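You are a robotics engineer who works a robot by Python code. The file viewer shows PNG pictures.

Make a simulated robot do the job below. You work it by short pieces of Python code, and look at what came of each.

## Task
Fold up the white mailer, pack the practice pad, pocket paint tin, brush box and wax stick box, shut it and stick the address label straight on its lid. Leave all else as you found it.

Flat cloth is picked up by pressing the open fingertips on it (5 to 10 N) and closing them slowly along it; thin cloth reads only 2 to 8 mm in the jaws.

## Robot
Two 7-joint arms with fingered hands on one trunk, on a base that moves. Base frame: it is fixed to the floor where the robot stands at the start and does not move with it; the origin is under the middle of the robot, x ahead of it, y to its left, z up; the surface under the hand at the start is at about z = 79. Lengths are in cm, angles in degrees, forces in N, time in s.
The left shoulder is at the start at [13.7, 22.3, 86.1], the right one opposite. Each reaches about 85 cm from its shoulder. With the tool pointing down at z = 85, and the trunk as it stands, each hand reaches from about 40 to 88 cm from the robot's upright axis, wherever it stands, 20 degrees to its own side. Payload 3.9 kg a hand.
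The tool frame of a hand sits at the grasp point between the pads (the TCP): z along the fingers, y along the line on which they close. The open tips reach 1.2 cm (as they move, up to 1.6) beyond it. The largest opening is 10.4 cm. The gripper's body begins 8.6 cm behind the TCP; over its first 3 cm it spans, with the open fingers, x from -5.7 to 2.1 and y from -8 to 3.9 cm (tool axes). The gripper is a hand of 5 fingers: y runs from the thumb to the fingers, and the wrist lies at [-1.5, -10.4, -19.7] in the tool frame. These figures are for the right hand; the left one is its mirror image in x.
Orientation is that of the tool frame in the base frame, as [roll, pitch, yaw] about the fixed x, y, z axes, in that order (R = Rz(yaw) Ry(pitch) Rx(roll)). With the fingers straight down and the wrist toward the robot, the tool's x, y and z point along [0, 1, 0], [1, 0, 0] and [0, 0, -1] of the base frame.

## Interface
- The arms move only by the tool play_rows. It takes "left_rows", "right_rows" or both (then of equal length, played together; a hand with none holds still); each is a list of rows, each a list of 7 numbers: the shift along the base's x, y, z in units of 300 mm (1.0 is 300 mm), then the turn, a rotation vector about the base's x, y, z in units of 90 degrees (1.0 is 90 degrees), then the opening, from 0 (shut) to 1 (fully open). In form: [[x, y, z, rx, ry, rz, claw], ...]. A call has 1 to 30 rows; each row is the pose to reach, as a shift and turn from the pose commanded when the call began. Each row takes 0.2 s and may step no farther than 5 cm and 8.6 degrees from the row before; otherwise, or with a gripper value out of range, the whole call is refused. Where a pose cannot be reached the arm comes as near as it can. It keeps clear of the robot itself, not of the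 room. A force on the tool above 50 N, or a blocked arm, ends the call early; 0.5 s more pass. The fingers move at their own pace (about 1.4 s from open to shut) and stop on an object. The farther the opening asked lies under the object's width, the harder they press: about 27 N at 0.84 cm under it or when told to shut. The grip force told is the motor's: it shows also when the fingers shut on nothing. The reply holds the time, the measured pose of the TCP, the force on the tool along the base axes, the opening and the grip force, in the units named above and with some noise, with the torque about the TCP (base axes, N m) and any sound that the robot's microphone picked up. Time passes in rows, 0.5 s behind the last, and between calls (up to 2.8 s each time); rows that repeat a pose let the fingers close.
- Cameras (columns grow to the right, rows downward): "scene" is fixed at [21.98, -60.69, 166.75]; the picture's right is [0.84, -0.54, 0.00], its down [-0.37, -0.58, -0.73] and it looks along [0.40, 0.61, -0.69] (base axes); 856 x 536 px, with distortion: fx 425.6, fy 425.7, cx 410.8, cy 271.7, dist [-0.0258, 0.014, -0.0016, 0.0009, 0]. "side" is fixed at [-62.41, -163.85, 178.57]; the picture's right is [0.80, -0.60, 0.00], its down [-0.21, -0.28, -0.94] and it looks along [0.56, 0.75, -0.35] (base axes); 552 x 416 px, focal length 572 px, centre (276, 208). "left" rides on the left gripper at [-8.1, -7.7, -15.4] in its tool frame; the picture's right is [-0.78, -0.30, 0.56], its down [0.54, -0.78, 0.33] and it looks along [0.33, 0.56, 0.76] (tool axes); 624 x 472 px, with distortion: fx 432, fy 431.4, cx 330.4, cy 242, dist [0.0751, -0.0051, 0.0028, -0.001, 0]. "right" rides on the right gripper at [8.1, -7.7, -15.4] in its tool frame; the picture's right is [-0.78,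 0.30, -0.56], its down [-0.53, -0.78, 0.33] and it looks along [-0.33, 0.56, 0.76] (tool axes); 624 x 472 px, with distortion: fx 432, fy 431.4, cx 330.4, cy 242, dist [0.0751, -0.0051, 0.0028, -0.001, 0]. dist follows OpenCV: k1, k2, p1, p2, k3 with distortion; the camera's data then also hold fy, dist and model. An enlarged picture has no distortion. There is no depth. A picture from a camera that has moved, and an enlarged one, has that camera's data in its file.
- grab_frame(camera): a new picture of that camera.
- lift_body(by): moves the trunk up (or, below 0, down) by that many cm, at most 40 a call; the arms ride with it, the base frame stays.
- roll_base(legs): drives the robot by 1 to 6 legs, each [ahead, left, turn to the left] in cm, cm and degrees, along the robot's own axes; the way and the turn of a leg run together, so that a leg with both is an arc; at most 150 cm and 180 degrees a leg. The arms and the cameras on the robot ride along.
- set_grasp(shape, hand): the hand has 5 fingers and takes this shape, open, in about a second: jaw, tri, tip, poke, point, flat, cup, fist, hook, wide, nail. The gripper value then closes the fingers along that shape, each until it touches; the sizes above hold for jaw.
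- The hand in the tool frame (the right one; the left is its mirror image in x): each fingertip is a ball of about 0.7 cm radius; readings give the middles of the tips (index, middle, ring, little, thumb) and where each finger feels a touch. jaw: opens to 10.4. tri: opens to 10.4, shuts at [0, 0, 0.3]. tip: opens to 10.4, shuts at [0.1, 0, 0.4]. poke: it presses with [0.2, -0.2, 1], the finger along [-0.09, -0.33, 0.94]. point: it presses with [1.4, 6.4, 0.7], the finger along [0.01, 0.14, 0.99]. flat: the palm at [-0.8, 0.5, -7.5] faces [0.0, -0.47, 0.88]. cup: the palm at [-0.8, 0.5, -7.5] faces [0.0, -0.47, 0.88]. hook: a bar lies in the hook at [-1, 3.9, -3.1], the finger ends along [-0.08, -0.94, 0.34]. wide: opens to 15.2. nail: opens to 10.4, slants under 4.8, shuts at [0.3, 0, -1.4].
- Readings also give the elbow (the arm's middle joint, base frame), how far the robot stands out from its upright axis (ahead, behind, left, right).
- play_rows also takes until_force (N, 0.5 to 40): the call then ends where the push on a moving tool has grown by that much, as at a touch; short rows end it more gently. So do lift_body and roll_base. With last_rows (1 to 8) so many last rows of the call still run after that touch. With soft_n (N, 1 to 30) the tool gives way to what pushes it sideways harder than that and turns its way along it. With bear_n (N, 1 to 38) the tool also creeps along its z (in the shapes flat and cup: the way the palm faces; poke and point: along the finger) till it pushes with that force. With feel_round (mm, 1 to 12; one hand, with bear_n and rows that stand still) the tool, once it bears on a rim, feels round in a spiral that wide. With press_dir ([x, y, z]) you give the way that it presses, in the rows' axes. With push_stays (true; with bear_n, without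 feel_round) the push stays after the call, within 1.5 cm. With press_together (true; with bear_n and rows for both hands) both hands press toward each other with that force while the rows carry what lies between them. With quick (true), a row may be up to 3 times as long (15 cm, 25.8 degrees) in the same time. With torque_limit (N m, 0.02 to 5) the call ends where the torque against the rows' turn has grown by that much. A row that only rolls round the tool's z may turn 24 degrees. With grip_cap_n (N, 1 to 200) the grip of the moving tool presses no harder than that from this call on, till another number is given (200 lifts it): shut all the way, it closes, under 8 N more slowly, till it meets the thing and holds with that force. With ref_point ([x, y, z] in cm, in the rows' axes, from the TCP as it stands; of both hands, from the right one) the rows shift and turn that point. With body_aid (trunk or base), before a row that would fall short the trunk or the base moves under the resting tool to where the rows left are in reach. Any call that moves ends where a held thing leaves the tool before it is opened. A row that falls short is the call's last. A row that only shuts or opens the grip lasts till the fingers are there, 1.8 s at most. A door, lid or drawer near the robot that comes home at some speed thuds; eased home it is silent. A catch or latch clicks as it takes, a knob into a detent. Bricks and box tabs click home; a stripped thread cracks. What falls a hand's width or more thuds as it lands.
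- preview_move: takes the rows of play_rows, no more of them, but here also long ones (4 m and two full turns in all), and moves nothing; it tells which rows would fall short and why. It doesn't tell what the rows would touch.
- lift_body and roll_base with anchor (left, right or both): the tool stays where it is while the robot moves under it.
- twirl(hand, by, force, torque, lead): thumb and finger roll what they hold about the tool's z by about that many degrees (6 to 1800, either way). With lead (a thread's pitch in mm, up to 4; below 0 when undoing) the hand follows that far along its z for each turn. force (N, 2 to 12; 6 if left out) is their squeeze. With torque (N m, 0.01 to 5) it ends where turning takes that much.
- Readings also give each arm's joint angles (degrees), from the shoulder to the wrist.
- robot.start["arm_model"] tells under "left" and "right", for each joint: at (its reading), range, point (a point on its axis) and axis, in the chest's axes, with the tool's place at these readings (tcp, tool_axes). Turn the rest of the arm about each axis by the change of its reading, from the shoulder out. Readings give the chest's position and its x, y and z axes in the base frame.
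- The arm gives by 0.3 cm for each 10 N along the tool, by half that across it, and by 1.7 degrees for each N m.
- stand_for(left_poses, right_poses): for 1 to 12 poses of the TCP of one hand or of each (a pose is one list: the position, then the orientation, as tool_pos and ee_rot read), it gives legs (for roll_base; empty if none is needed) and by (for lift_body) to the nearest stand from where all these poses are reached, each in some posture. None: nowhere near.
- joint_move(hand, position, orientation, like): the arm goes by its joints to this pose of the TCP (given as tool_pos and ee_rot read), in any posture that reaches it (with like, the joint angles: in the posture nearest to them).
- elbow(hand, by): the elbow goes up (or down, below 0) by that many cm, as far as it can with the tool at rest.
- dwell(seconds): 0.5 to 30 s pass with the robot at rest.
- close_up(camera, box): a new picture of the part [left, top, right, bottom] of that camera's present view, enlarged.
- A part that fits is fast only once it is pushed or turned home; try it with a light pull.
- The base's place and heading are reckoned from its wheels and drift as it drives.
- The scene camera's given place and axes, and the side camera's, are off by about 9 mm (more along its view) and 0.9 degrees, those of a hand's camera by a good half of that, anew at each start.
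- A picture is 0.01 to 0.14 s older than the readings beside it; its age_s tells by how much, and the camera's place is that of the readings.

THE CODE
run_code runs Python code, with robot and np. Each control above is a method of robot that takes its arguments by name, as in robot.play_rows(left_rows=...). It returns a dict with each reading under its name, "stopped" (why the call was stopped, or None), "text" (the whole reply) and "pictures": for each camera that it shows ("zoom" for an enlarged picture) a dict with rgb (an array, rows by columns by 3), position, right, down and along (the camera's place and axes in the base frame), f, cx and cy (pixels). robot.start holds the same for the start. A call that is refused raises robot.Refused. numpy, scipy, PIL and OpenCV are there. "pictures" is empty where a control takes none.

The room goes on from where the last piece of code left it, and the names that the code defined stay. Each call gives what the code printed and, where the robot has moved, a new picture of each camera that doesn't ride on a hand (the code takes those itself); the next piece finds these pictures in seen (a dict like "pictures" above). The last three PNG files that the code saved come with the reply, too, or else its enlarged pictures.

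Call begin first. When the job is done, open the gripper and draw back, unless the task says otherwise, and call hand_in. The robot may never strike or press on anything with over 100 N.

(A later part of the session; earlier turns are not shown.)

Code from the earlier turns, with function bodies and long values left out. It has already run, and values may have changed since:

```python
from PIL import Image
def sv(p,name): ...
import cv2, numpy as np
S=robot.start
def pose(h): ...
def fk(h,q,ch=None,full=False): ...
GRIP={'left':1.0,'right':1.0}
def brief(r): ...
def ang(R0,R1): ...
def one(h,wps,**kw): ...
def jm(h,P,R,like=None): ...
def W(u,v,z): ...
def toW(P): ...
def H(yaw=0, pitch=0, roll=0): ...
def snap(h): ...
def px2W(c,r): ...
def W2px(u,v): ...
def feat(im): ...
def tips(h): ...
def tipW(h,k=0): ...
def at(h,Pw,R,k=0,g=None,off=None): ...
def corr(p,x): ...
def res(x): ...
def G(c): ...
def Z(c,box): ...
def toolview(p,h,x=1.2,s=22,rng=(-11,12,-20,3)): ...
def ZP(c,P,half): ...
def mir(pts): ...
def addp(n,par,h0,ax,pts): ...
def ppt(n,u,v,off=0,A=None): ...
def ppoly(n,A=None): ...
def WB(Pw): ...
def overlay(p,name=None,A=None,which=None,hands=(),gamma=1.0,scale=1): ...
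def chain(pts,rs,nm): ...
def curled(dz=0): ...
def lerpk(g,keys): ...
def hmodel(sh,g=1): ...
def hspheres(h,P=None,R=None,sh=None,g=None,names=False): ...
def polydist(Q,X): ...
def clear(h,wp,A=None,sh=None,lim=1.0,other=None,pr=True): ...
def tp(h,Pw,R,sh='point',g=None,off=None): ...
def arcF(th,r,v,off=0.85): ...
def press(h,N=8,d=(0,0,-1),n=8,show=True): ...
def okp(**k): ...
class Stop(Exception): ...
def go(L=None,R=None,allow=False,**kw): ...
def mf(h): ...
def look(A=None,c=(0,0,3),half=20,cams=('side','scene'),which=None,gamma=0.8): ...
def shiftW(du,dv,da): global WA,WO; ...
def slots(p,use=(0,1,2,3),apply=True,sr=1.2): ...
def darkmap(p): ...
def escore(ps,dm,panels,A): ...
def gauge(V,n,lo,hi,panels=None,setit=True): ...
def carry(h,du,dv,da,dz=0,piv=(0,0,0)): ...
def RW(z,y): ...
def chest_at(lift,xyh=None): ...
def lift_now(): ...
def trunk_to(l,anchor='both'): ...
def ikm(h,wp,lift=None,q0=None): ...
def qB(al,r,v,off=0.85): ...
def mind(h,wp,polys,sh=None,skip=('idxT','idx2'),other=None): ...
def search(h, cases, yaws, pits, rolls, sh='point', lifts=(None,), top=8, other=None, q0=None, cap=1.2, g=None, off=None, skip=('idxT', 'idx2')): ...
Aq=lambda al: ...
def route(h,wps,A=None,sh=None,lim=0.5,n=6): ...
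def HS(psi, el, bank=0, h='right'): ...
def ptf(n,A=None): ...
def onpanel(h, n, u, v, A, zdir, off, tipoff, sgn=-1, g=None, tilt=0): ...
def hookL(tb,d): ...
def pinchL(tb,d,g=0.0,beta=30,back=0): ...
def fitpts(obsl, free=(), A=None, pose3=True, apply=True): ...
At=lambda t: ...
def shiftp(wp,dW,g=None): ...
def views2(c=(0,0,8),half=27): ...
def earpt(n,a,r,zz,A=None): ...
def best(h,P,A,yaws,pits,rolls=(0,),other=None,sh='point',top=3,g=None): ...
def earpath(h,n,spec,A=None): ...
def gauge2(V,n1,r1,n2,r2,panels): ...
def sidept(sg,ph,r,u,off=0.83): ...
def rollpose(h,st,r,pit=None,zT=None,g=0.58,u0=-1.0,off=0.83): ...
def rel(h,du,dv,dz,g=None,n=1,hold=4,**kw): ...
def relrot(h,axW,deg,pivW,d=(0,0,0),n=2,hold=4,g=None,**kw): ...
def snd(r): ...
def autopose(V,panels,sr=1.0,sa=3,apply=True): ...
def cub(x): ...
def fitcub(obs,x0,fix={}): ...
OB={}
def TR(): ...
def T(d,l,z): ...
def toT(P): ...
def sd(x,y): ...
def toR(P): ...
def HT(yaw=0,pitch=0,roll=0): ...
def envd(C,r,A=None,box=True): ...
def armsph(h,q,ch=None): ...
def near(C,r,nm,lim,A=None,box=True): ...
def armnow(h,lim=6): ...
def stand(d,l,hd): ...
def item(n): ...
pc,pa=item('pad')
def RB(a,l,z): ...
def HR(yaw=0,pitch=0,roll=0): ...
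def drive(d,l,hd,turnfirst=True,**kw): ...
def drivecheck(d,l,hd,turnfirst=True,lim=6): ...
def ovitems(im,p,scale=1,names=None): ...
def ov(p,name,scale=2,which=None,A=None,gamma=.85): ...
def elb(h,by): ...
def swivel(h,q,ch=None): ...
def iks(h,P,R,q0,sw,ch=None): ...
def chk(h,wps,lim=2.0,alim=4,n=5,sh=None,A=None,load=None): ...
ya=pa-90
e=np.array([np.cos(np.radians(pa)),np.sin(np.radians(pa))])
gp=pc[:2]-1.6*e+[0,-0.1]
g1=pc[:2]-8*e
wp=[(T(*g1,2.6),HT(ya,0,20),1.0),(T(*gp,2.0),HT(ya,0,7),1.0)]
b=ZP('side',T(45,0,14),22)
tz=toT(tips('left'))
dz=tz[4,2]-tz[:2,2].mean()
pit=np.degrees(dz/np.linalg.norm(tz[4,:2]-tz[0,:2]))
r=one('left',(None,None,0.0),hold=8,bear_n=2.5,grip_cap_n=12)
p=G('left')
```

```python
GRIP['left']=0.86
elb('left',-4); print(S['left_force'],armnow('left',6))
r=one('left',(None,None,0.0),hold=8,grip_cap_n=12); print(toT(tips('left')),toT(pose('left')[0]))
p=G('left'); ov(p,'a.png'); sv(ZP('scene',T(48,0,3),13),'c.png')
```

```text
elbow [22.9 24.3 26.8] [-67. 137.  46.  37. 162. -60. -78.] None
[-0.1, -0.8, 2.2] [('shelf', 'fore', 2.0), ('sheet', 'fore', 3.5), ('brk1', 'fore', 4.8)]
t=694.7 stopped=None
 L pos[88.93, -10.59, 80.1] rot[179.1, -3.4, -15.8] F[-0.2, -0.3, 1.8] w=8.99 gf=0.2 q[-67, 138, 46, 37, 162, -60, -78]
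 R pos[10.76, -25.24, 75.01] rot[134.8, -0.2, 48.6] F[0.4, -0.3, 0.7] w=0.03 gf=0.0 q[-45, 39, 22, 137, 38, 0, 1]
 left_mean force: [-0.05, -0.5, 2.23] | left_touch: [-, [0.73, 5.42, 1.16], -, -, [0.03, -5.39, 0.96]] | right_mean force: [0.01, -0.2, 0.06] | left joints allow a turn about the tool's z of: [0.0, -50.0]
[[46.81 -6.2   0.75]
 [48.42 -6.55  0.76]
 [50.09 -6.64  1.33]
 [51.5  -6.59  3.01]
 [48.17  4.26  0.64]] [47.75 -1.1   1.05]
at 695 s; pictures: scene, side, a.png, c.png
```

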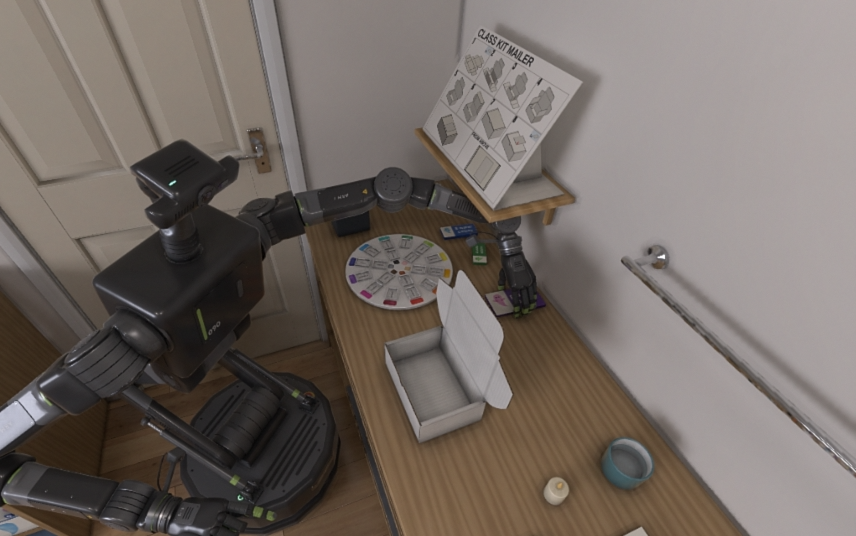

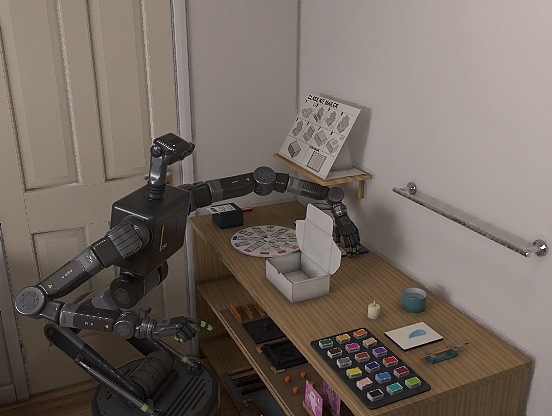

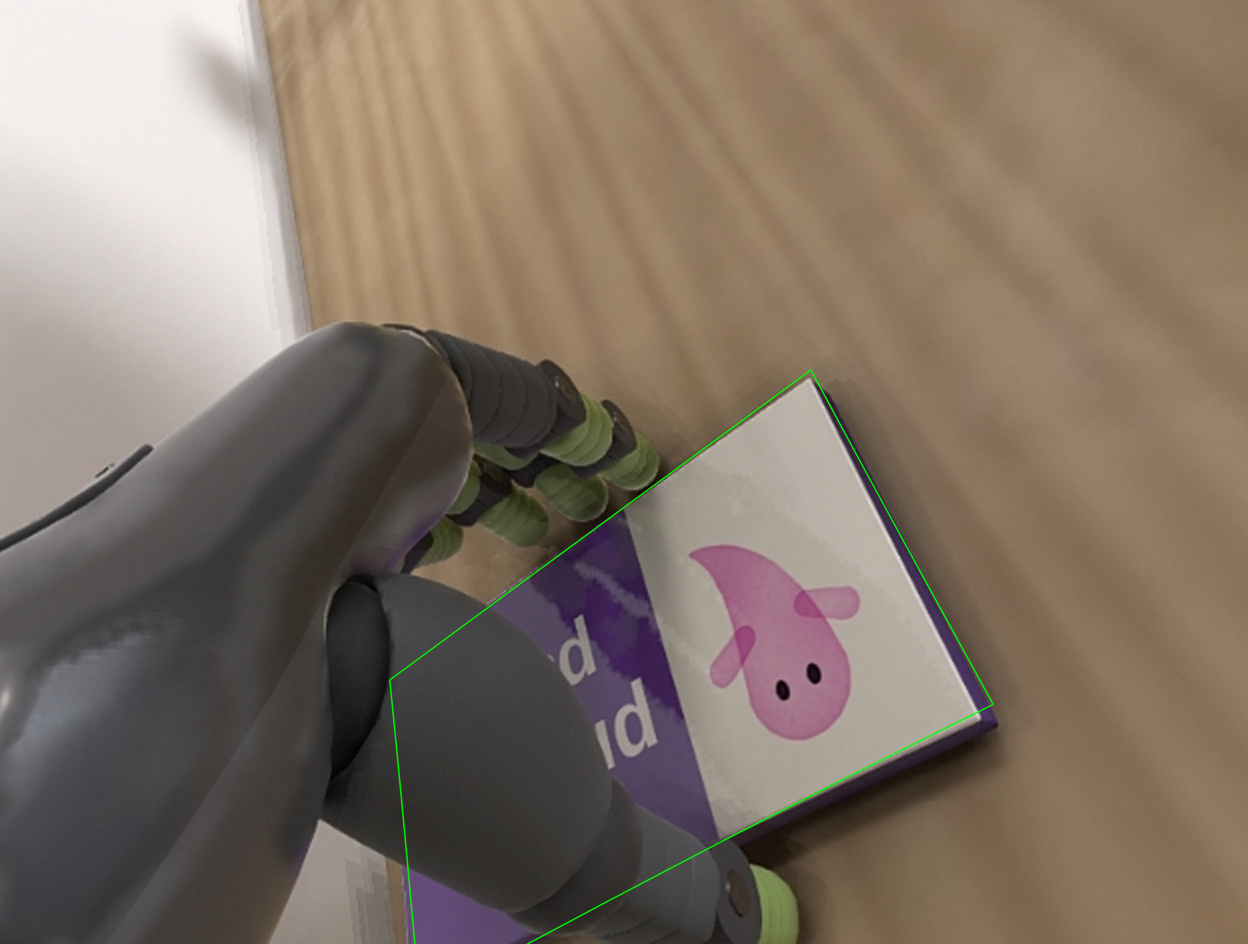

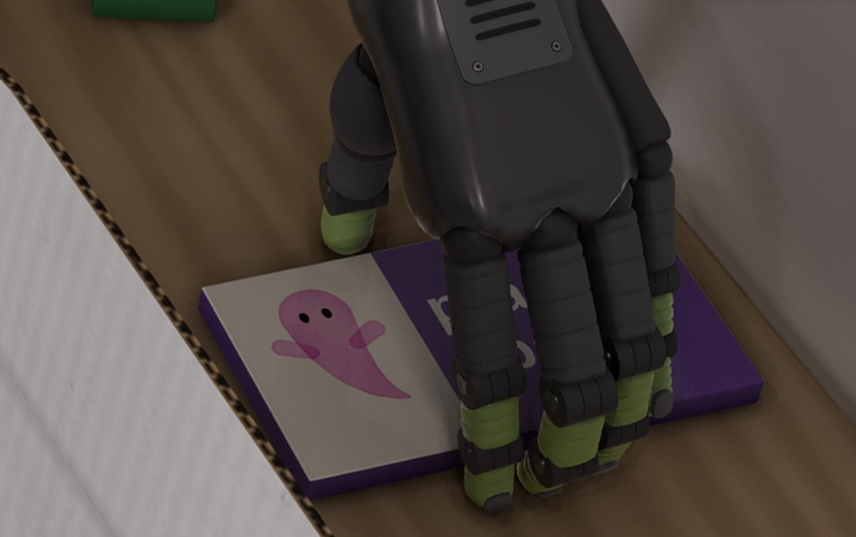

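```python
print(S['text'])
go(L=[(T(gp[0]-0.1,gp[1]+0.1,1.28),HT(ya,0.5,4),0.88)],hold=3,show=True); print(toT(tips('left')),S.get('left_touch'))
r=one('left',(None,None,0.0),hold=8,grip_cap_n=12); print(toT(tips('left')),toT(pose('left')[0]))
p=G('left'); ov(p,'a.png'); sv(ZP('scene',T(48,0,3),13),'c.png')
```

```text
t: 694.7
left_tool_pos: [88.93, -10.59, 80.1]
left_ee_rot: [179.1, -3.4, -15.8]
left_force: [-0.2, -0.3, 1.8]
left_mean force: [-0.05, -0.5, 2.23]
left_torque: [-0.07, 0.01, 0.0]
left_width: 8.99
left_gripper_force: 0.2
left_shape: jaw
left_fingertips: [[-0.55, 5.16, 0.35], [1.08, 5.38, 0.44], [2.79, 5.34, -0.03], [4.29, 5.2, -1.63], [-0.04, -5.38, 0.32]]
left_touch: [-, [0.73, 5.42, 1.16], -, -, [0.03, -5.39, 0.96]]
left_joint angles: [-67.2, 137.5, 46.0, 37.1, 162.0, -59.6, -78.1]
left_elbow: [69.48, 19.1, 105.83]
right_tool_pos: [10.76, -25.24, 75.01]
right_ee_rot: [134.8, -0.2, 48.6]
right_force: [0.4, -0.3, 0.7]
right_mean force: [0.01, -0.2, 0.06]
right_torque: [-0.03, -0.02, 0.0]
right_width: 0.03
right_gripper_force: 0.0
right_shape: point
right_fingertips: [[1.48, 6.33, -0.05], [-0.89, -0.72, -5.73], [-2.52, -1.05, -6.45], [-3.76, -1.02, -6.69], [1.75, 3.08, -2.71]]
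right_joint angles: [-45.2, 39.0, 21.9, 136.7, 38.4, 0.0, 1.4]
right_elbow: [-27.82, 8.75, 87.3]
left joints allow a turn about the tool's z of: [0.0, -50.0]
trunk travel left (down, up): [-15.2, 23.9]
robot x, y, heading: [15.74, 21.38, -56.7]
stands out: [74.5, 43.2, 57.9, 51.0]
chest position: [17.39, 18.98, 103.15]
chest axes: [[0.539, -0.8175, -0.2027], [0.8349, 0.5505, -0.0001], [0.1117, -0.1692, 0.9792]]
t=695.6 stopped=None
 L pos[89.15, -10.76, 80.13] rot[179.4, -4.0, -15.9] F[-0.6, 0.2, 0.0] w=9.04 gf=0.0 q[-67, 138, 46, 37, 162, -59, -78]
 R pos[10.79, -25.24, 75.02] rot[134.8, -0.2, 48.6] F[0.6, 0.4, -0.6] w=0.03 gf=0.1 q[-45, 39, 22, 137, 38, 0, 1]
 left_mean force: [-0.48, 0.03, 0.24] | right_mean force: [0.13, 0.17, 0.15] | left joints allow a turn about the tool's z of: [0.0, -50.0]
[[46.94 -6.46  0.71]
 [48.66 -6.68  0.77]
 [50.33 -6.77  1.36]
 [51.72 -6.73  3.06]
 [48.43  4.14  0.7 ]] None
t=698.0 stopped=None
 L pos[89.06, -10.54, 80.12] rot[179.5, -4.0, -15.9] F[-0.8, 1.3, 1.5] w=7.78 gf=12.1 q[-67, 138, 46, 37, 162, -59, -78]
 R pos[10.77, -25.23, 75.02] rot[134.8, -0.2, 48.6] F[-0.1, 0.3, 0.2] w=0.03 gf=0.1 q[-45, 39, 22, 137, 38, 0, 1]
 left_mean force: [0.04, 0.44, 0.72] | left_touch: [[-0.57, 4.07, 0.4], [1.1, 4.08, 0.42], [2.77, 4.24, 0.41], -, [0.01, -3.97, 0.42]] | right_mean force: [-0.08, 0.02, -0.06] | left joints allow a turn about the tool's z of: [0.0, -50.0]
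[[46.95 -5.64  0.71]
 [48.53 -5.82  0.76]
 [50.31 -5.6   1.23]
 [51.58 -5.54  2.59]
 [48.11  3.36  0.74]] [47.87 -1.02  1.07]
at 698 s; pictures: scene, side, a.png, c.png
```

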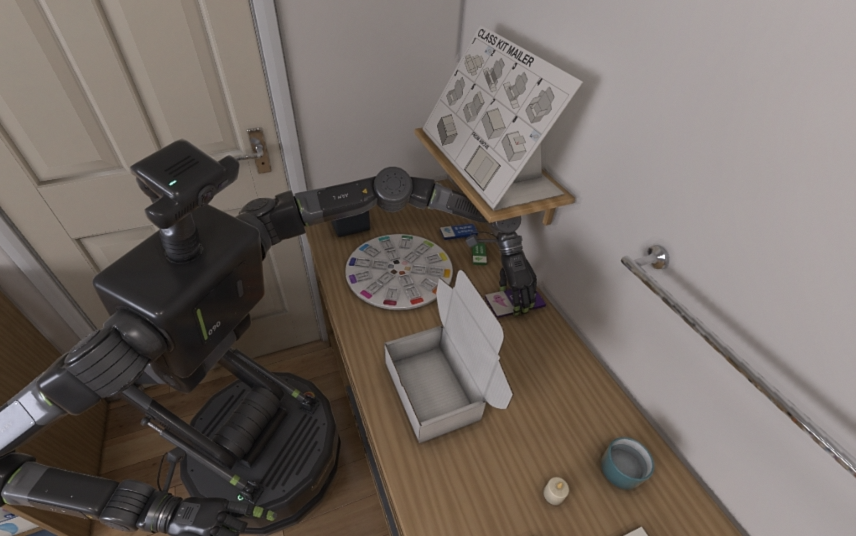

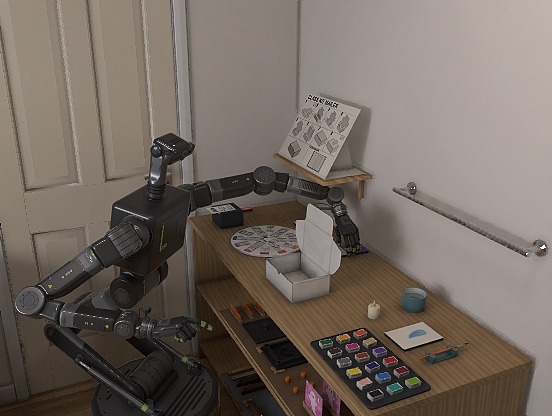

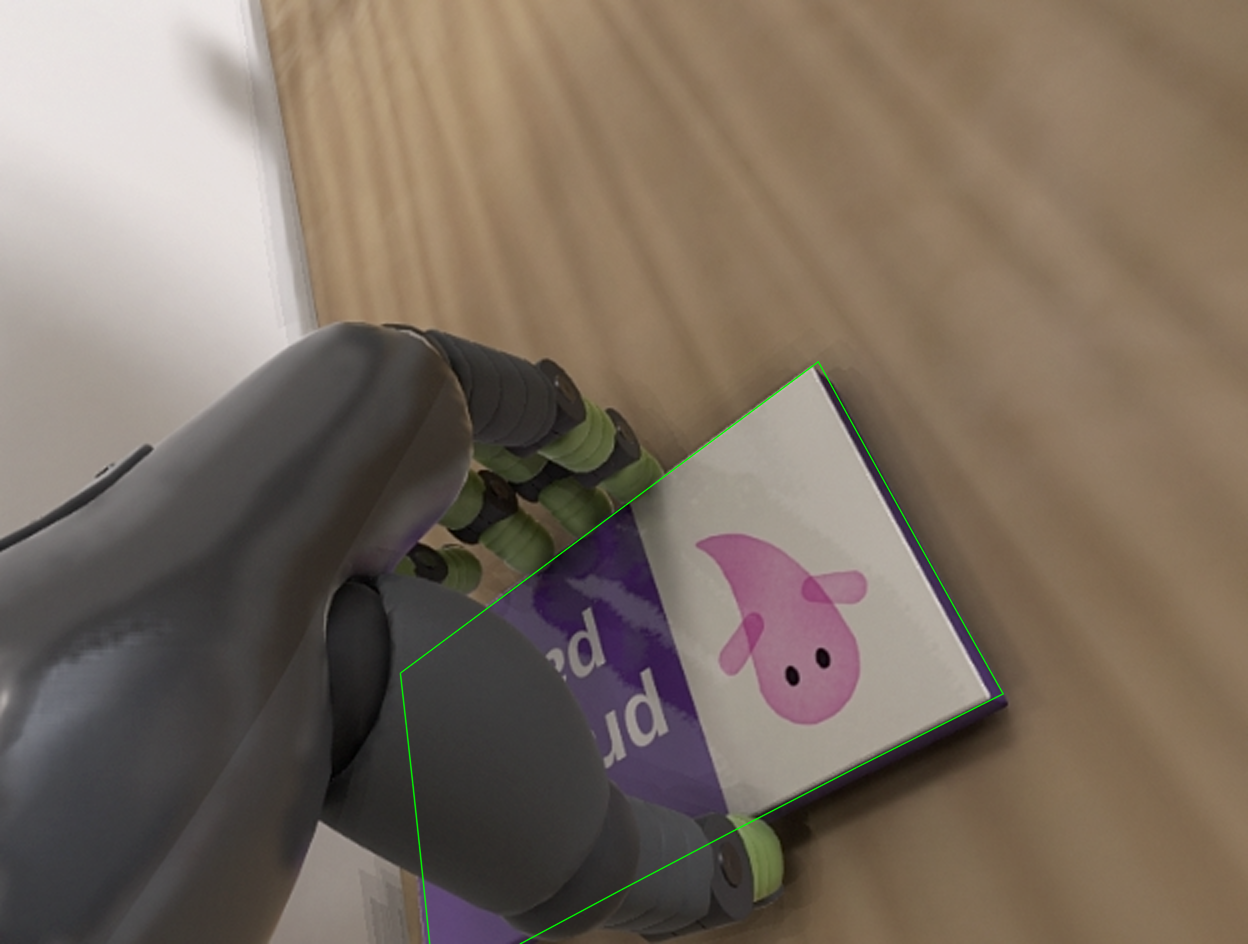

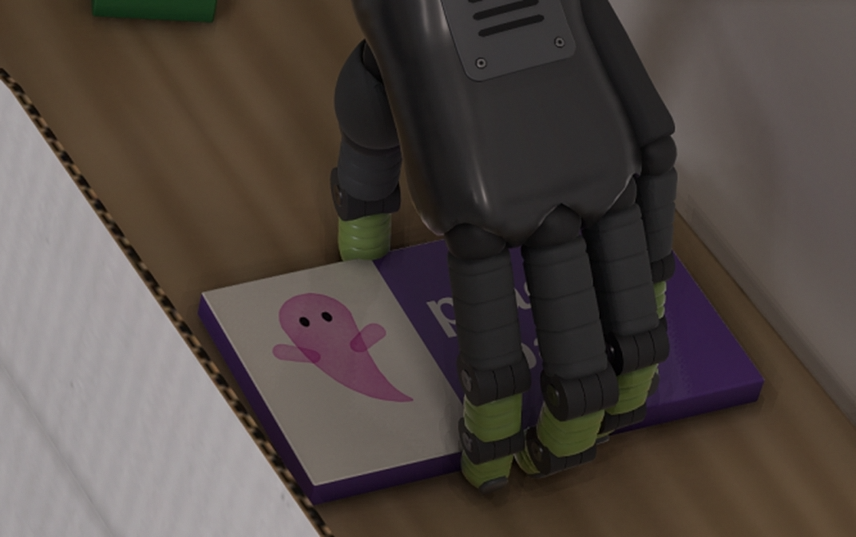

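```python
def loadpts(n,h='left'):
    c=cub(OB[n]); P,R=pose(h)
    Q=np.array([c(a,b,t) for a in np.linspace(-1,1,7) for b in (-1,0,1) for t in (0,1)]); return (Q-P)@R
LD=loadpts('pad'); print(LD.min(0),LD.max(0))
wp=[(T(47.0,-1,2.0),HT(ya,0.5,6),0.0),(T(40,0,2.8),HT(ya,0.5,10),0.0)]
chk('left',wp,lim=3,load=LD)
go(L=[wp[0]],step=0.4,hold=3); 
go(L=[wp[1]],step=1.2,hold=3); print(armnow('left',6))
p=G('left'); sv(p,'a.png'); sv(ZP('side',T(42,0,4),13),'c.png')
```

```text
[-5.77 -4.01 -0.15] [8.92 3.95 1.73]
0 [-62, 135, 43, 45, 160, -54, -77] err 0.3 {'table/idx': 0.1, 'shelf/for': 1.0, 'sheet/for': 2.5, 'table/loa': 0.1}
1 [-43, 127, 29, 78, 150, -35, -66] err 0.0 {'table/idx': 1.0, 'shelf/for': 0.4, 'sheet/for': 2.0, 'table/loa': 0.8, 'shelf/wri': 2.8}
t=699.6 stopped=None
 L pos[88.3, -10.38, 81.03] rot[179.4, -6.0, -15.9] F[-0.2, -0.5, -1.1] w=7.61 gf=11.5 q[-62, 133, 47, 48, 154, -54, -74]
 R pos[10.79, -25.24, 75.01] rot[134.8, -0.2, 48.6] F[-0.2, -0.6, -1.5] w=0.03 gf=0.1 q[-45, 39, 22, 137, 38, 0, 2]
 left_mean force: [-0.11, 0.07, -0.78] | left_touch: [[-0.66, 4.18, 0.41], [1.11, 4.25, 0.39], [2.66, 4.28, 0.69], -, [-0.05, -3.82, 0.32]] | right_mean force: [-0.3, 0.05, 0.07] | left joints allow a turn about the tool's z of: [10.0, -50.0]
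t=701.7 stopped=None
 L pos[81.65, -7.93, 81.73] rot[179.4, -10.0, -15.7] F[0.4, -0.5, -1.1] w=7.73 gf=11.8 q[-45, 124, 36, 80, 140, -37, -59]
 R pos[10.78, -25.22, 75.02] rot[134.9, -0.2, 48.5] F[-0.5, 0.2, 0.0] w=0.03 gf=0.0 q[-45, 39, 22, 137, 38, 0, 2]
 left_mean force: [-0.43, -0.01, -0.56] | left_touch: [[-0.52, 4.22, 0.34], [1.15, 4.21, 0.4], [2.67, 4.1, 0.76], -, [-0.05, -3.82, 0.32]] | right_mean force: [0.13, 0.5, 0.27] | left joints allow a turn about the tool's z of: [70.0, -30.0]
[('shelf', 'fore', 1.4), ('sheet', 'fore', 3.1)]
at 702 s; pictures: scene, side, a.png, c.png
```

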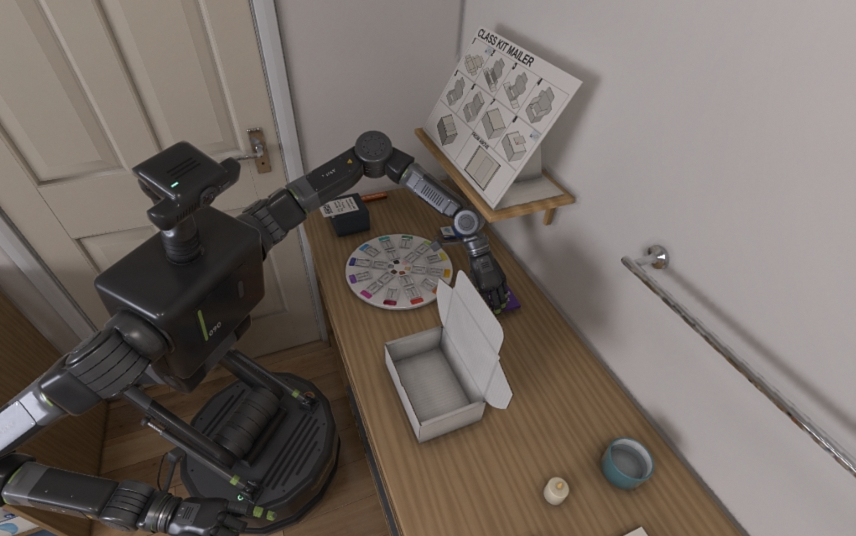

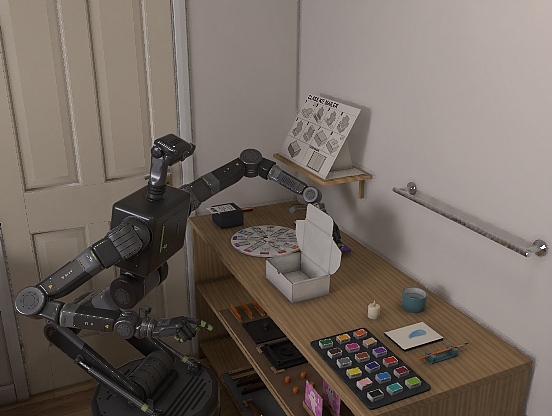

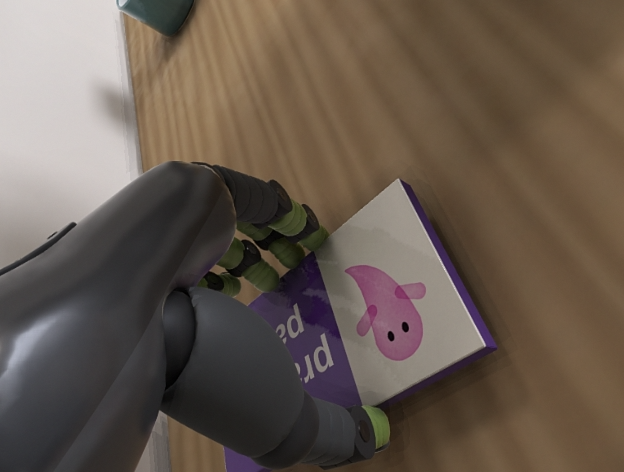

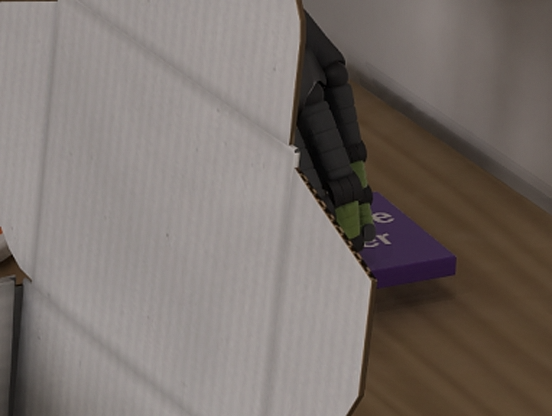

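```python
elb('left',-4)
wp=[(T(34,2,4.2),HT(ya,0.5,14),0.0),(T(29,6,8),HT(-85,0,12),0.0),(T(19,8,13),HT(-60,0,5),0.0),(T(13,-2,13),HT(-25,0,0),0.0),(W(-2.5,1.5,13),H(0,0,0),0.0),(W(0,-1.5,11),H(0,0,0),0.0)]
chk('left',wp,lim=3.5,alim=5,load=LD); print(okp(L=wp))
```

```text
elbow [21.7 35.1 29. ] [-51. 119.  50.  81. 127. -42. -51.] None
0 [-34, 113, 36, 101, 112, -36, -35] err 0.0 {'table/idx': 2.1, 'shelf/wri': 2.3, 'shelf/for': 2.0, 'sheet/for': 3.5, 'table/loa': 1.6, 'palette/loa': 0.6}
1 [-4, 112, 12, 116, 101, -38, -11] err 0.0 {'shelf/for': 4.2, 'table/loa': 2.9, 'palette/loa': 0.8}
2 [17, 117, 7, 137, 90, -51, 41] err 0.0 {}
3 [-37, 134, 68, 134, 80, -87, 104] err 0.0 {}
4 [-62, 146, 90, 110, 71, -104, 115] err 6.4 {}
5 [-65, 146, 88, 106, 67, -99, 112] err 7.6 {'F/loa': 3.3, 'iL/loa': 3.1, 'sL/loa': 3.1}
PREVIEW: left hand would fall short: row 20, 21, 22, 23, 24 (row 20: joint 2 at its end (1 is at the shoulder); short by 1.3 cm and 2.0 degrees; another posture of the arm reaches the last pose; with body_aid the robot looks for a place from which the rows are in reach)
left 
False
at 703 s; pictures: scene, side
```

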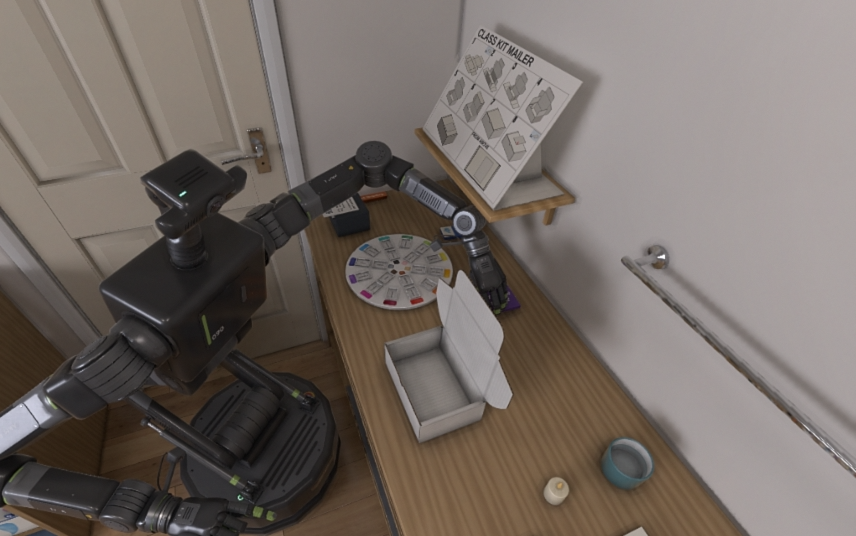

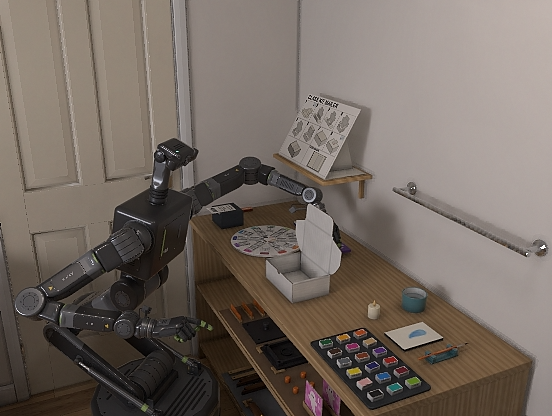

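```python
wp=[(T(35,0,3.8),HT(ya,0.5,13),0.0),(T(33,2,6.2),HT(ya,0,17),0.0),(T(28,7,10),HT(-85,0,12),0.0),(T(20,9,13),HT(-65,0,4),0.0)]
chk('left',wp,lim=3.0,alim=4,load=LD)
go(L=wp,step=1.5,astep=4,hold=1); print(armnow('left',8),toT(S['left_elbow']))
trunk_to(24,anchor='left'); print(armnow('left',8),toT(S['left_elbow']))
wp=[(T(13,-2,13),HT(-25,0,0),0.0),(W(-2.5,1.5,13),H(0,0,0),0.0),(W(0,-1.5,11),H(0,0,0),0.0),(W(0,-1.5,1.5),H(0,0,0),0.0)]
chk('left',wp,lim=2,alim=5,load=LD); print(okp(L=wp)); sv(G('left'),'a.png')
```

```text
0 [-42, 116, 43, 96, 114, -37, -36] err 0.0 {'table/idx': 2.0, 'shelf/wri': 2.4, 'shelf/for': 2.0, 'sheet/for': 3.5, 'table/loa': 1.5, 'palette/loa': 2.8}
1 [-27, 114, 32, 105, 106, -36, -28] err 0.0 {'shelf/for': 3.3, 'table/loa': 2.2, 'palette/loa': 1.6}
2 [4, 113, 7, 118, 105, -39, -12] err 0.0 {'palette/loa': 2.6}
3 [24, 117, -2, 134, 97, -46, 27] err 0.0 {}
t=707.9 stopped=None
 L pos[63.33, 4.7, 91.84] rot[-179.8, -3.9, 13.7] F[0.5, 0.1, -1.5] w=7.39 gf=11.9 q[-10, 94, 45, 135, 88, -73, 29]
 R pos[10.81, -25.19, 75.05] rot[134.8, -0.1, 48.5] F[-0.2, 0.4, 0.8] w=0.03 gf=0.1 q[-46, 39, 24, 139, 34, -1, 7]
 left_touch: [[-0.49, 4.22, 0.36], [1.07, 4.19, 0.4], [2.98, 4.12, 0.8], -, [-0.09, -3.74, 0.27]] | left joints allow a turn about the tool's z of: [200.0, -140.0]
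[] [15.87 47.51 25.2 ]
t=710.4 stopped=None
 L pos[63.51, 4.68, 91.79] rot[-179.8, -3.9, 13.7] F[-0.2, 0.4, -0.7] w=7.49 gf=11.8 q[-38, 102, 30, 130, 62, -46, 40]
 R pos[10.67, -25.12, 87.14] rot[134.5, -0.1, 48.6] F[0.4, 0.9, -0.5] w=0.03 gf=0.0 q[-42, 41, 17, 133, 26, -5, 15]
 left_touch: [[-0.44, 4.08, 0.39], [1.06, 4.23, 0.39], [3.05, 4.09, 0.8], -, [0.07, -3.83, 0.33]]
[15.11, 22.51, 114.73] [0.5494, -0.8334, -0.0592] [-26.4, 12.8]
[] [15.06 47.6  40.58]
0 [-65, 137, 59, 128, 56, -79, 112] err 0.0 {}
1 [-65, 146, 63, 109, 69, -78, 121] err 9.5 {}
2 [-65, 146, 59, 105, 68, -71, 119] err 11.7 {}
3 [-65, 146, 48, 107, 62, -60, 126] err 15.3 {'table/loa': -0.2, 'table/idx': 0.4}
PREVIEW: left hand would fall short: row 9, 10, 11, 12, 13, 14, 15, 16, 17, 18 (row 9: joint 1, 2 at its end (1 is at the shoulder); short by 1.6 cm and 3.0 degrees; another posture of the arm reaches the last pose; with body_aid the robot looks for a place from which the rows are in reach)
left 
False
at 710 s; pictures: scene, side, a.png
```

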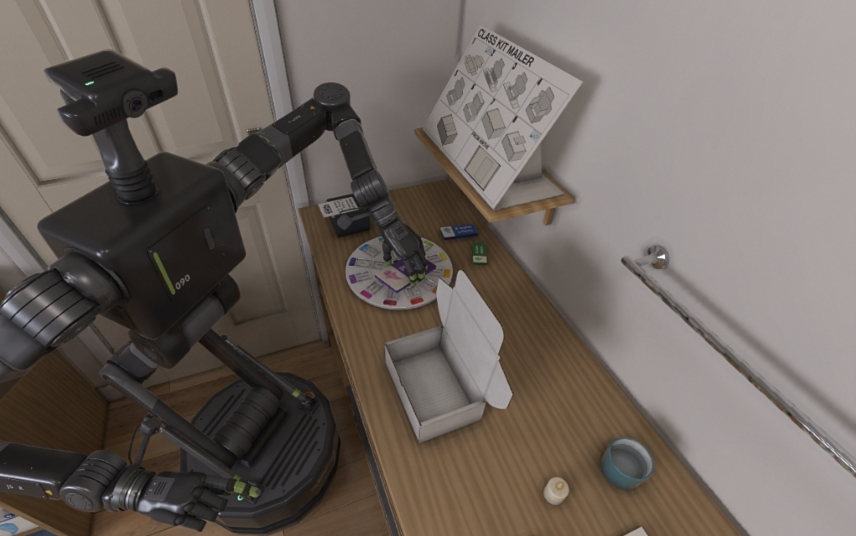

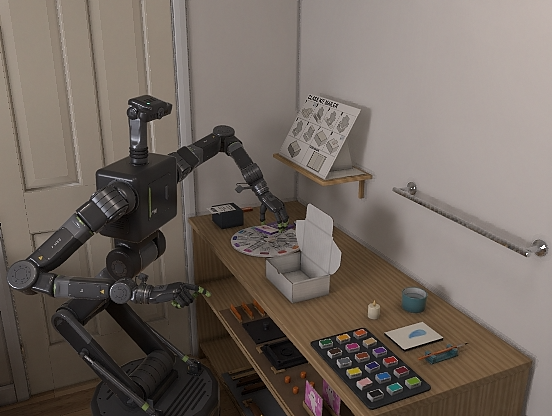

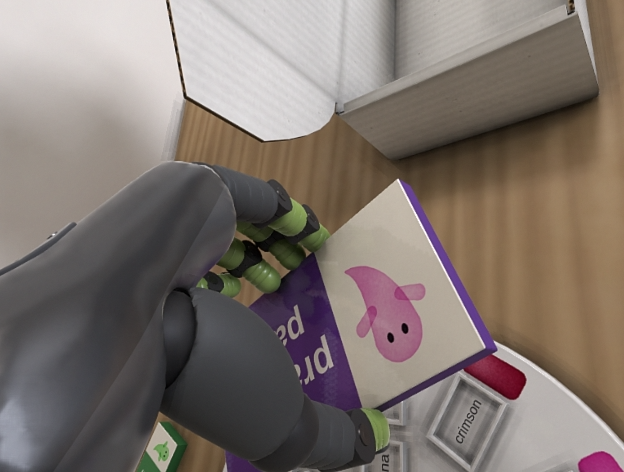

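```python
elb('left',-16); print(armnow('left',8))
chk('left',wp,lim=2,alim=5,load=LD); print(okp(L=wp))
```

```text
elbow [14.7 48.2 37.7] [-56.  98.  52. 130.  63. -51.  37.] None
[]
0 [-65, 137, 59, 128, 56, -79, 112] err 0.0 {}
1 [-65, 146, 63, 109, 69, -78, 122] err 9.5 {}
2 [-65, 146, 59, 105, 67, -72, 119] err 11.7 {}
3 [-65, 146, 48, 107, 62, -60, 126] err 15.3 {'table/loa': -0.2, 'table/idx': 0.4}
PREVIEW: left hand would fall short: row 9, 10, 11, 12, 13, 14, 15, 16, 17, 18 (row 9: joint 1, 2 at its end (1 is at the shoulder); short by 1.4 cm and 2.0 degrees; another posture of the arm reaches the last pose; with body_aid the robot looks for a place from which the rows are in reach)
left 
False
at 712 s; pictures: scene, side
```

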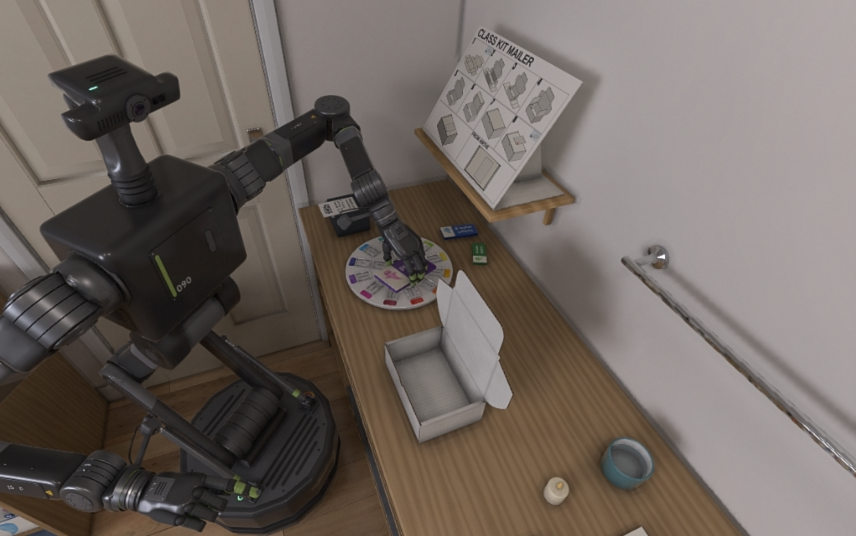

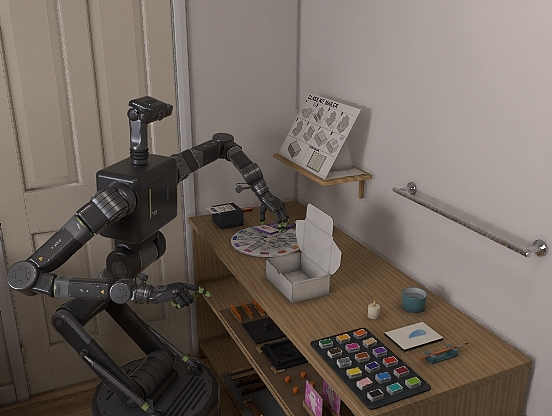

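```python
q0=np.array(S['left_joint angles']); P,R=pose('left')
for sw in (60,70,80):
    q1,e=iks('left',P,R,np.array([60,75,-70,130,60,-50,35.]),sw)
    dev=[(toT(fk('left',q0+(q1-q0)*t)[0]).round(1).tolist(),round(ang(R,fk('left',q0+(q1-q0)*t)[1]))) for t in (0,.25,.5,.75,1)]
    print(sw,q1.round(),e,dev,toT(fk('left',q1,None,True)[2][3]).round(0))
print(swivel('left',q0))
```

```text
60 [ 18.  61.  -6. 130.  57. -82.  18.] 8.303501065686985e-13 [([19.6, 8.8, 13.0], 0), ([23.1, 13.8, 13.7], 8), ([23.7, 15.7, 13.2], 11), ([22.3, 13.8, 12.4], 8), ([19.8, 8.8, 13.1], 0)] [12. 46. 20.]
70 [ 22.  70. -15. 130.  60. -73.  23.] 0.02458776917491798 [([19.6, 8.8, 13.0], 0), ([22.4, 12.8, 13.6], 6), ([23.0, 14.3, 13.2], 9), ([21.9, 12.7, 12.7], 6), ([19.8, 8.8, 13.1], 0)] [13. 47. 25.]
80 [ 32.  77. -29. 130.  62. -66.  27.] 1.7574921171579374e-13 [([19.6, 8.8, 13.0], 0), ([22.0, 12.2, 13.5], 5), ([22.4, 13.3, 13.2], 7), ([21.5, 11.9, 12.8], 5), ([19.8, 8.8, 13.1], 0)] [14. 48. 29.]
97.6426173686998
at 712 s; pictures: none, as the robot has not moved
```

```python
jm('left',P,R,like=[32,77,-29,130,62,-66,27]); print(toT(S['left_elbow']))
chk('left',wp,lim=2,alim=5,load=LD); ok=okp(L=wp); print(ok)
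if ok:
    go(L=wp[:3],step=2,astep=5,hold=3); print(armnow('left',8))
    p=G('left'); overlay(p,'a.png',scale=2); sv(ZP('scene',W(0,0,6),20),'b.png')
```

```text
t=715.5 stopped=None
 L pos[63.32, 4.61, 91.97] rot[-179.9, -4.2, 13.7] F[-1.4, -0.1, -1.1] w=7.62 gf=12.3 q[31, 76, -27, 130, 62, -67, 27]
 R pos[10.65, -25.03, 87.16] rot[134.5, -0.1, 48.6] F[-0.7, 0.8, -0.6] w=0.03 gf=0.1 q[-43, 41, 18, 133, 25, -6, 16]
 left_touch: [[-0.52, 4.13, 0.36], [1.1, 4.1, 0.37], [3.09, 4.17, 0.74], -, [0.02, -3.84, 0.31]]
[13.81 48.17 28.48]
0 [75, 47, -76, 128, 44, -102, 93] err 0.0 {}
1 [83, 17, -81, 89, 45, -110, 108] err 0.0 {}
2 [82, 14, -82, 78, 42, -103, 103] err 0.0 {}
3 [74, 12, -86, 72, 36, -95, 106] err 0.0 {'table/loa': -0.2, 'table/idx': 0.4}
True
t=721.0 stopped=None
 L pos[54.93, -22.37, 90.24] rot[179.7, 0.0, 78.6] F[-0.1, 0.0, -0.3] w=7.55 gf=12.0 q[82, 14, -81, 79, 41, -104, 103]
 R pos[10.79, -25.25, 87.1] rot[134.6, -0.2, 48.5] F[0.5, 0.7, -0.2] w=0.03 gf=0.1 q[-42, 41, 18, 133, 25, -6, 16]
 left_mean force: [0.15, -0.35, -0.91] | left_touch: [[-0.5, 4.09, 0.4], [1.08, 4.13, 0.5], [2.6, 4.21, 0.86], -, [-0.01, -3.92, 0.33]] | right_mean force: [0.15, -0.06, 0.0] | left joints allow a turn about the tool's z of: [170.0, -60.0]
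[]
at 721 s; pictures: scene, side, a.png, b.png
```

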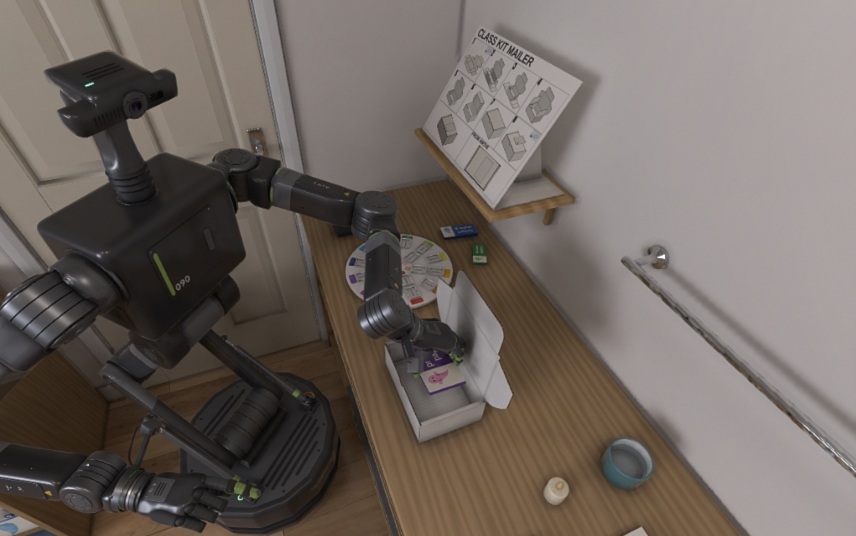

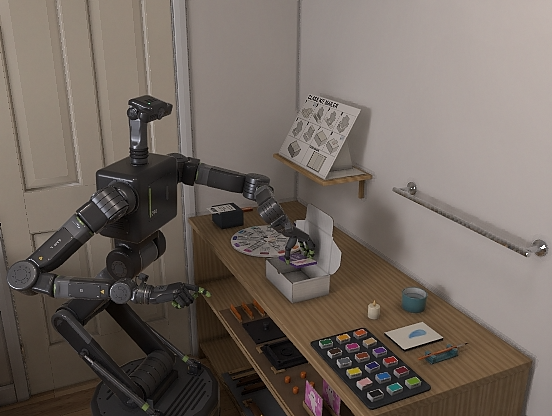

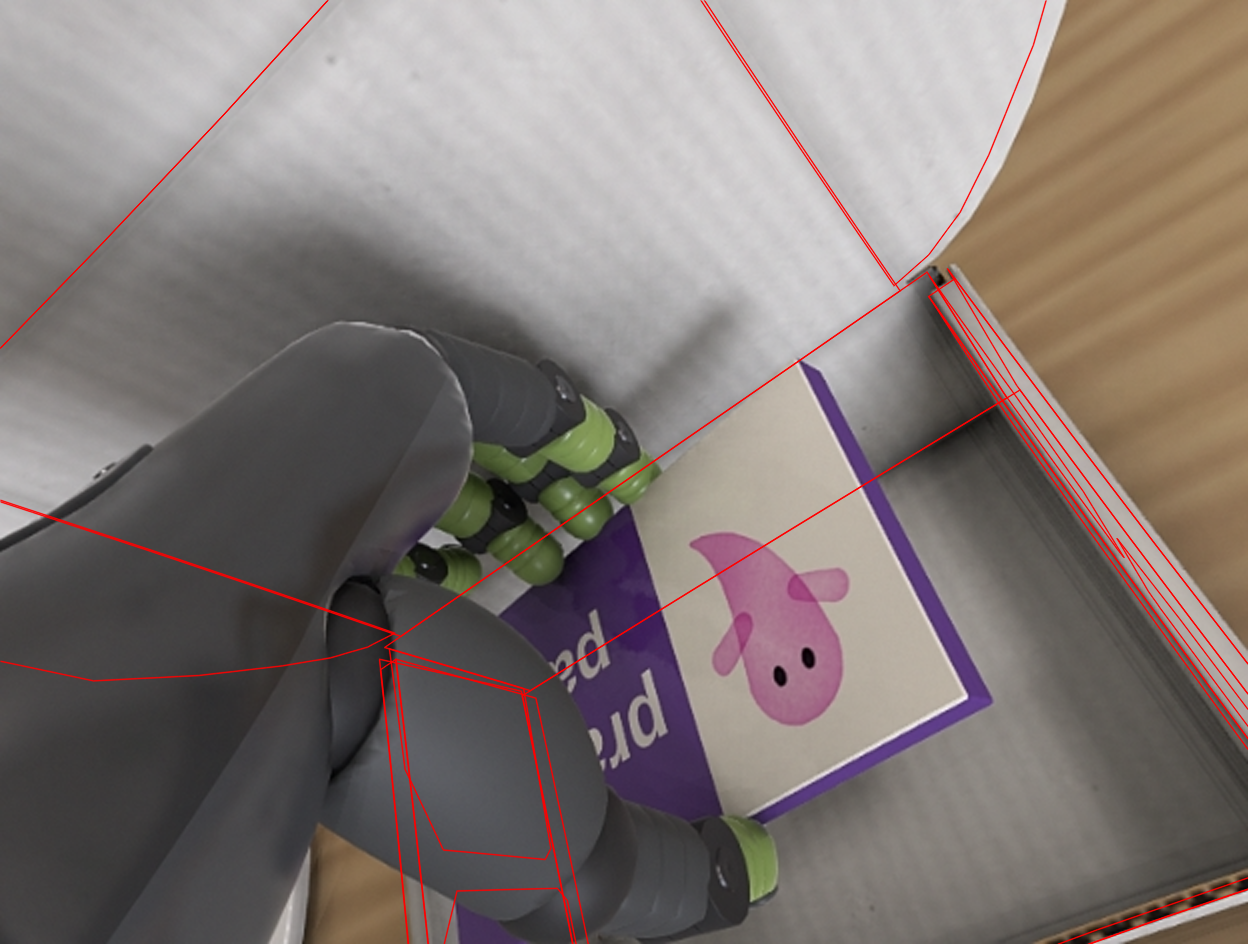

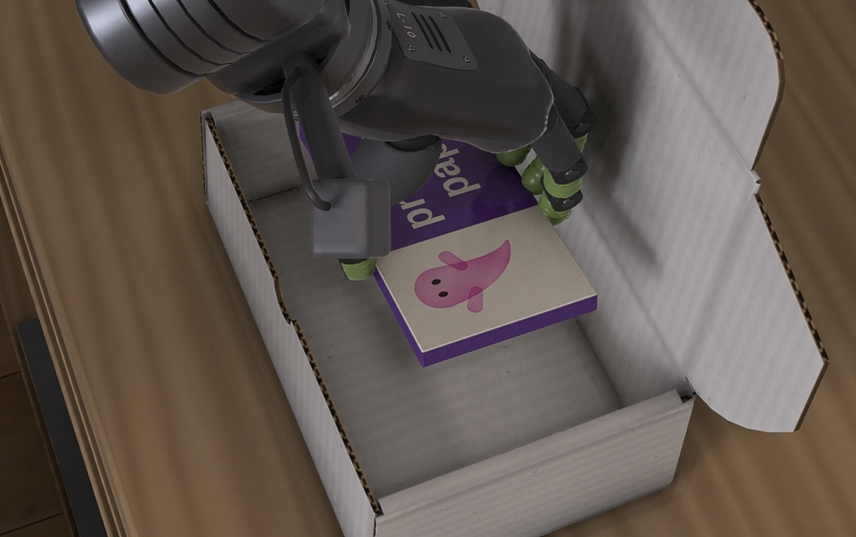

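```python
go(L=[(W(0.15,-1.7,9),H(0,0,7.5),0.0),(W(0.15,-1.7,2.6),H(0,0,7.5),0.0)],step=1.2,hold=2)
r=rel('left',0,0,-1.6,n=10,hold=0,until_force=2.0); brief(r); print(toW(pose('left')[0]),toW(tips('left')))
sv(ZP('scene',W(0,0,4),17),'b.png'); p=G('left'); overlay(p,'a.png',scale=1.5)
```

```text
t=723.1 stopped=None
 L pos[55.01, -22.37, 81.64] rot[-179.8, -7.4, 78.6] F[0.3, -0.3, -1.0] w=7.56 gf=12.1 q[76, 8, -86, 66, 39, -99, 100]
 R pos[10.78, -25.25, 87.1] rot[134.6, -0.2, 48.5] F[-0.5, -0.2, 0.0] w=0.03 gf=0.1 q[-42, 41, 17, 133, 25, -6, 16]
 left_mean force: [0.28, 0.07, -1.57] | left_touch: [[-0.58, 4.22, 0.45], [1.09, 4.22, 0.56], -, -, [-0.09, -3.86, 0.3]] | right_mean force: [0.36, 0.15, 0.04] | left joints allow a turn about the tool's z of: [150.0, -40.0]
t=725.2 stopped=stopped in row 8 (left hand): the force on the tool changed by as much as was asked; the commanded pose now lies on the row's line, as far along as the tool got
 L pos[55.02, -22.44, 80.8] rot[180.0, -7.6, 78.6] F[0.2, -0.1, 0.6] w=7.63 gf=12.2 q[75, 8, -86, 65, 39, -98, 100]
 R pos[10.78, -25.25, 87.1] rot[134.6, -0.2, 48.5] F[-0.6, 0.3, 0.4] w=0.03 gf=0.1 q[-42, 41, 17, 133, 25, -6, 16]
 left_touch: [[-0.66, 4.2, 0.38], [1.13, 4.21, 0.61], [2.42, 4.24, 0.78], -, [-0.02, -3.92, 0.37]] | left joints allow a turn about the tool's z of: [140.0, -40.0] | stopped in row 8 (left hand): the force on the tool changed by as much as was asked; the commanded pose now lies on the row's line, as far along as the tool got
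[ 0.17 -1.65  1.75] [[ 4.83 -2.09  1.26]
 [ 4.89 -0.57  1.47]
 [ 4.2   1.15  2.15]
 [ 4.38  2.31  3.49]
 [-4.24 -1.69  1.42]]
at 725 s; pictures: scene, side, b.png, a.png
```

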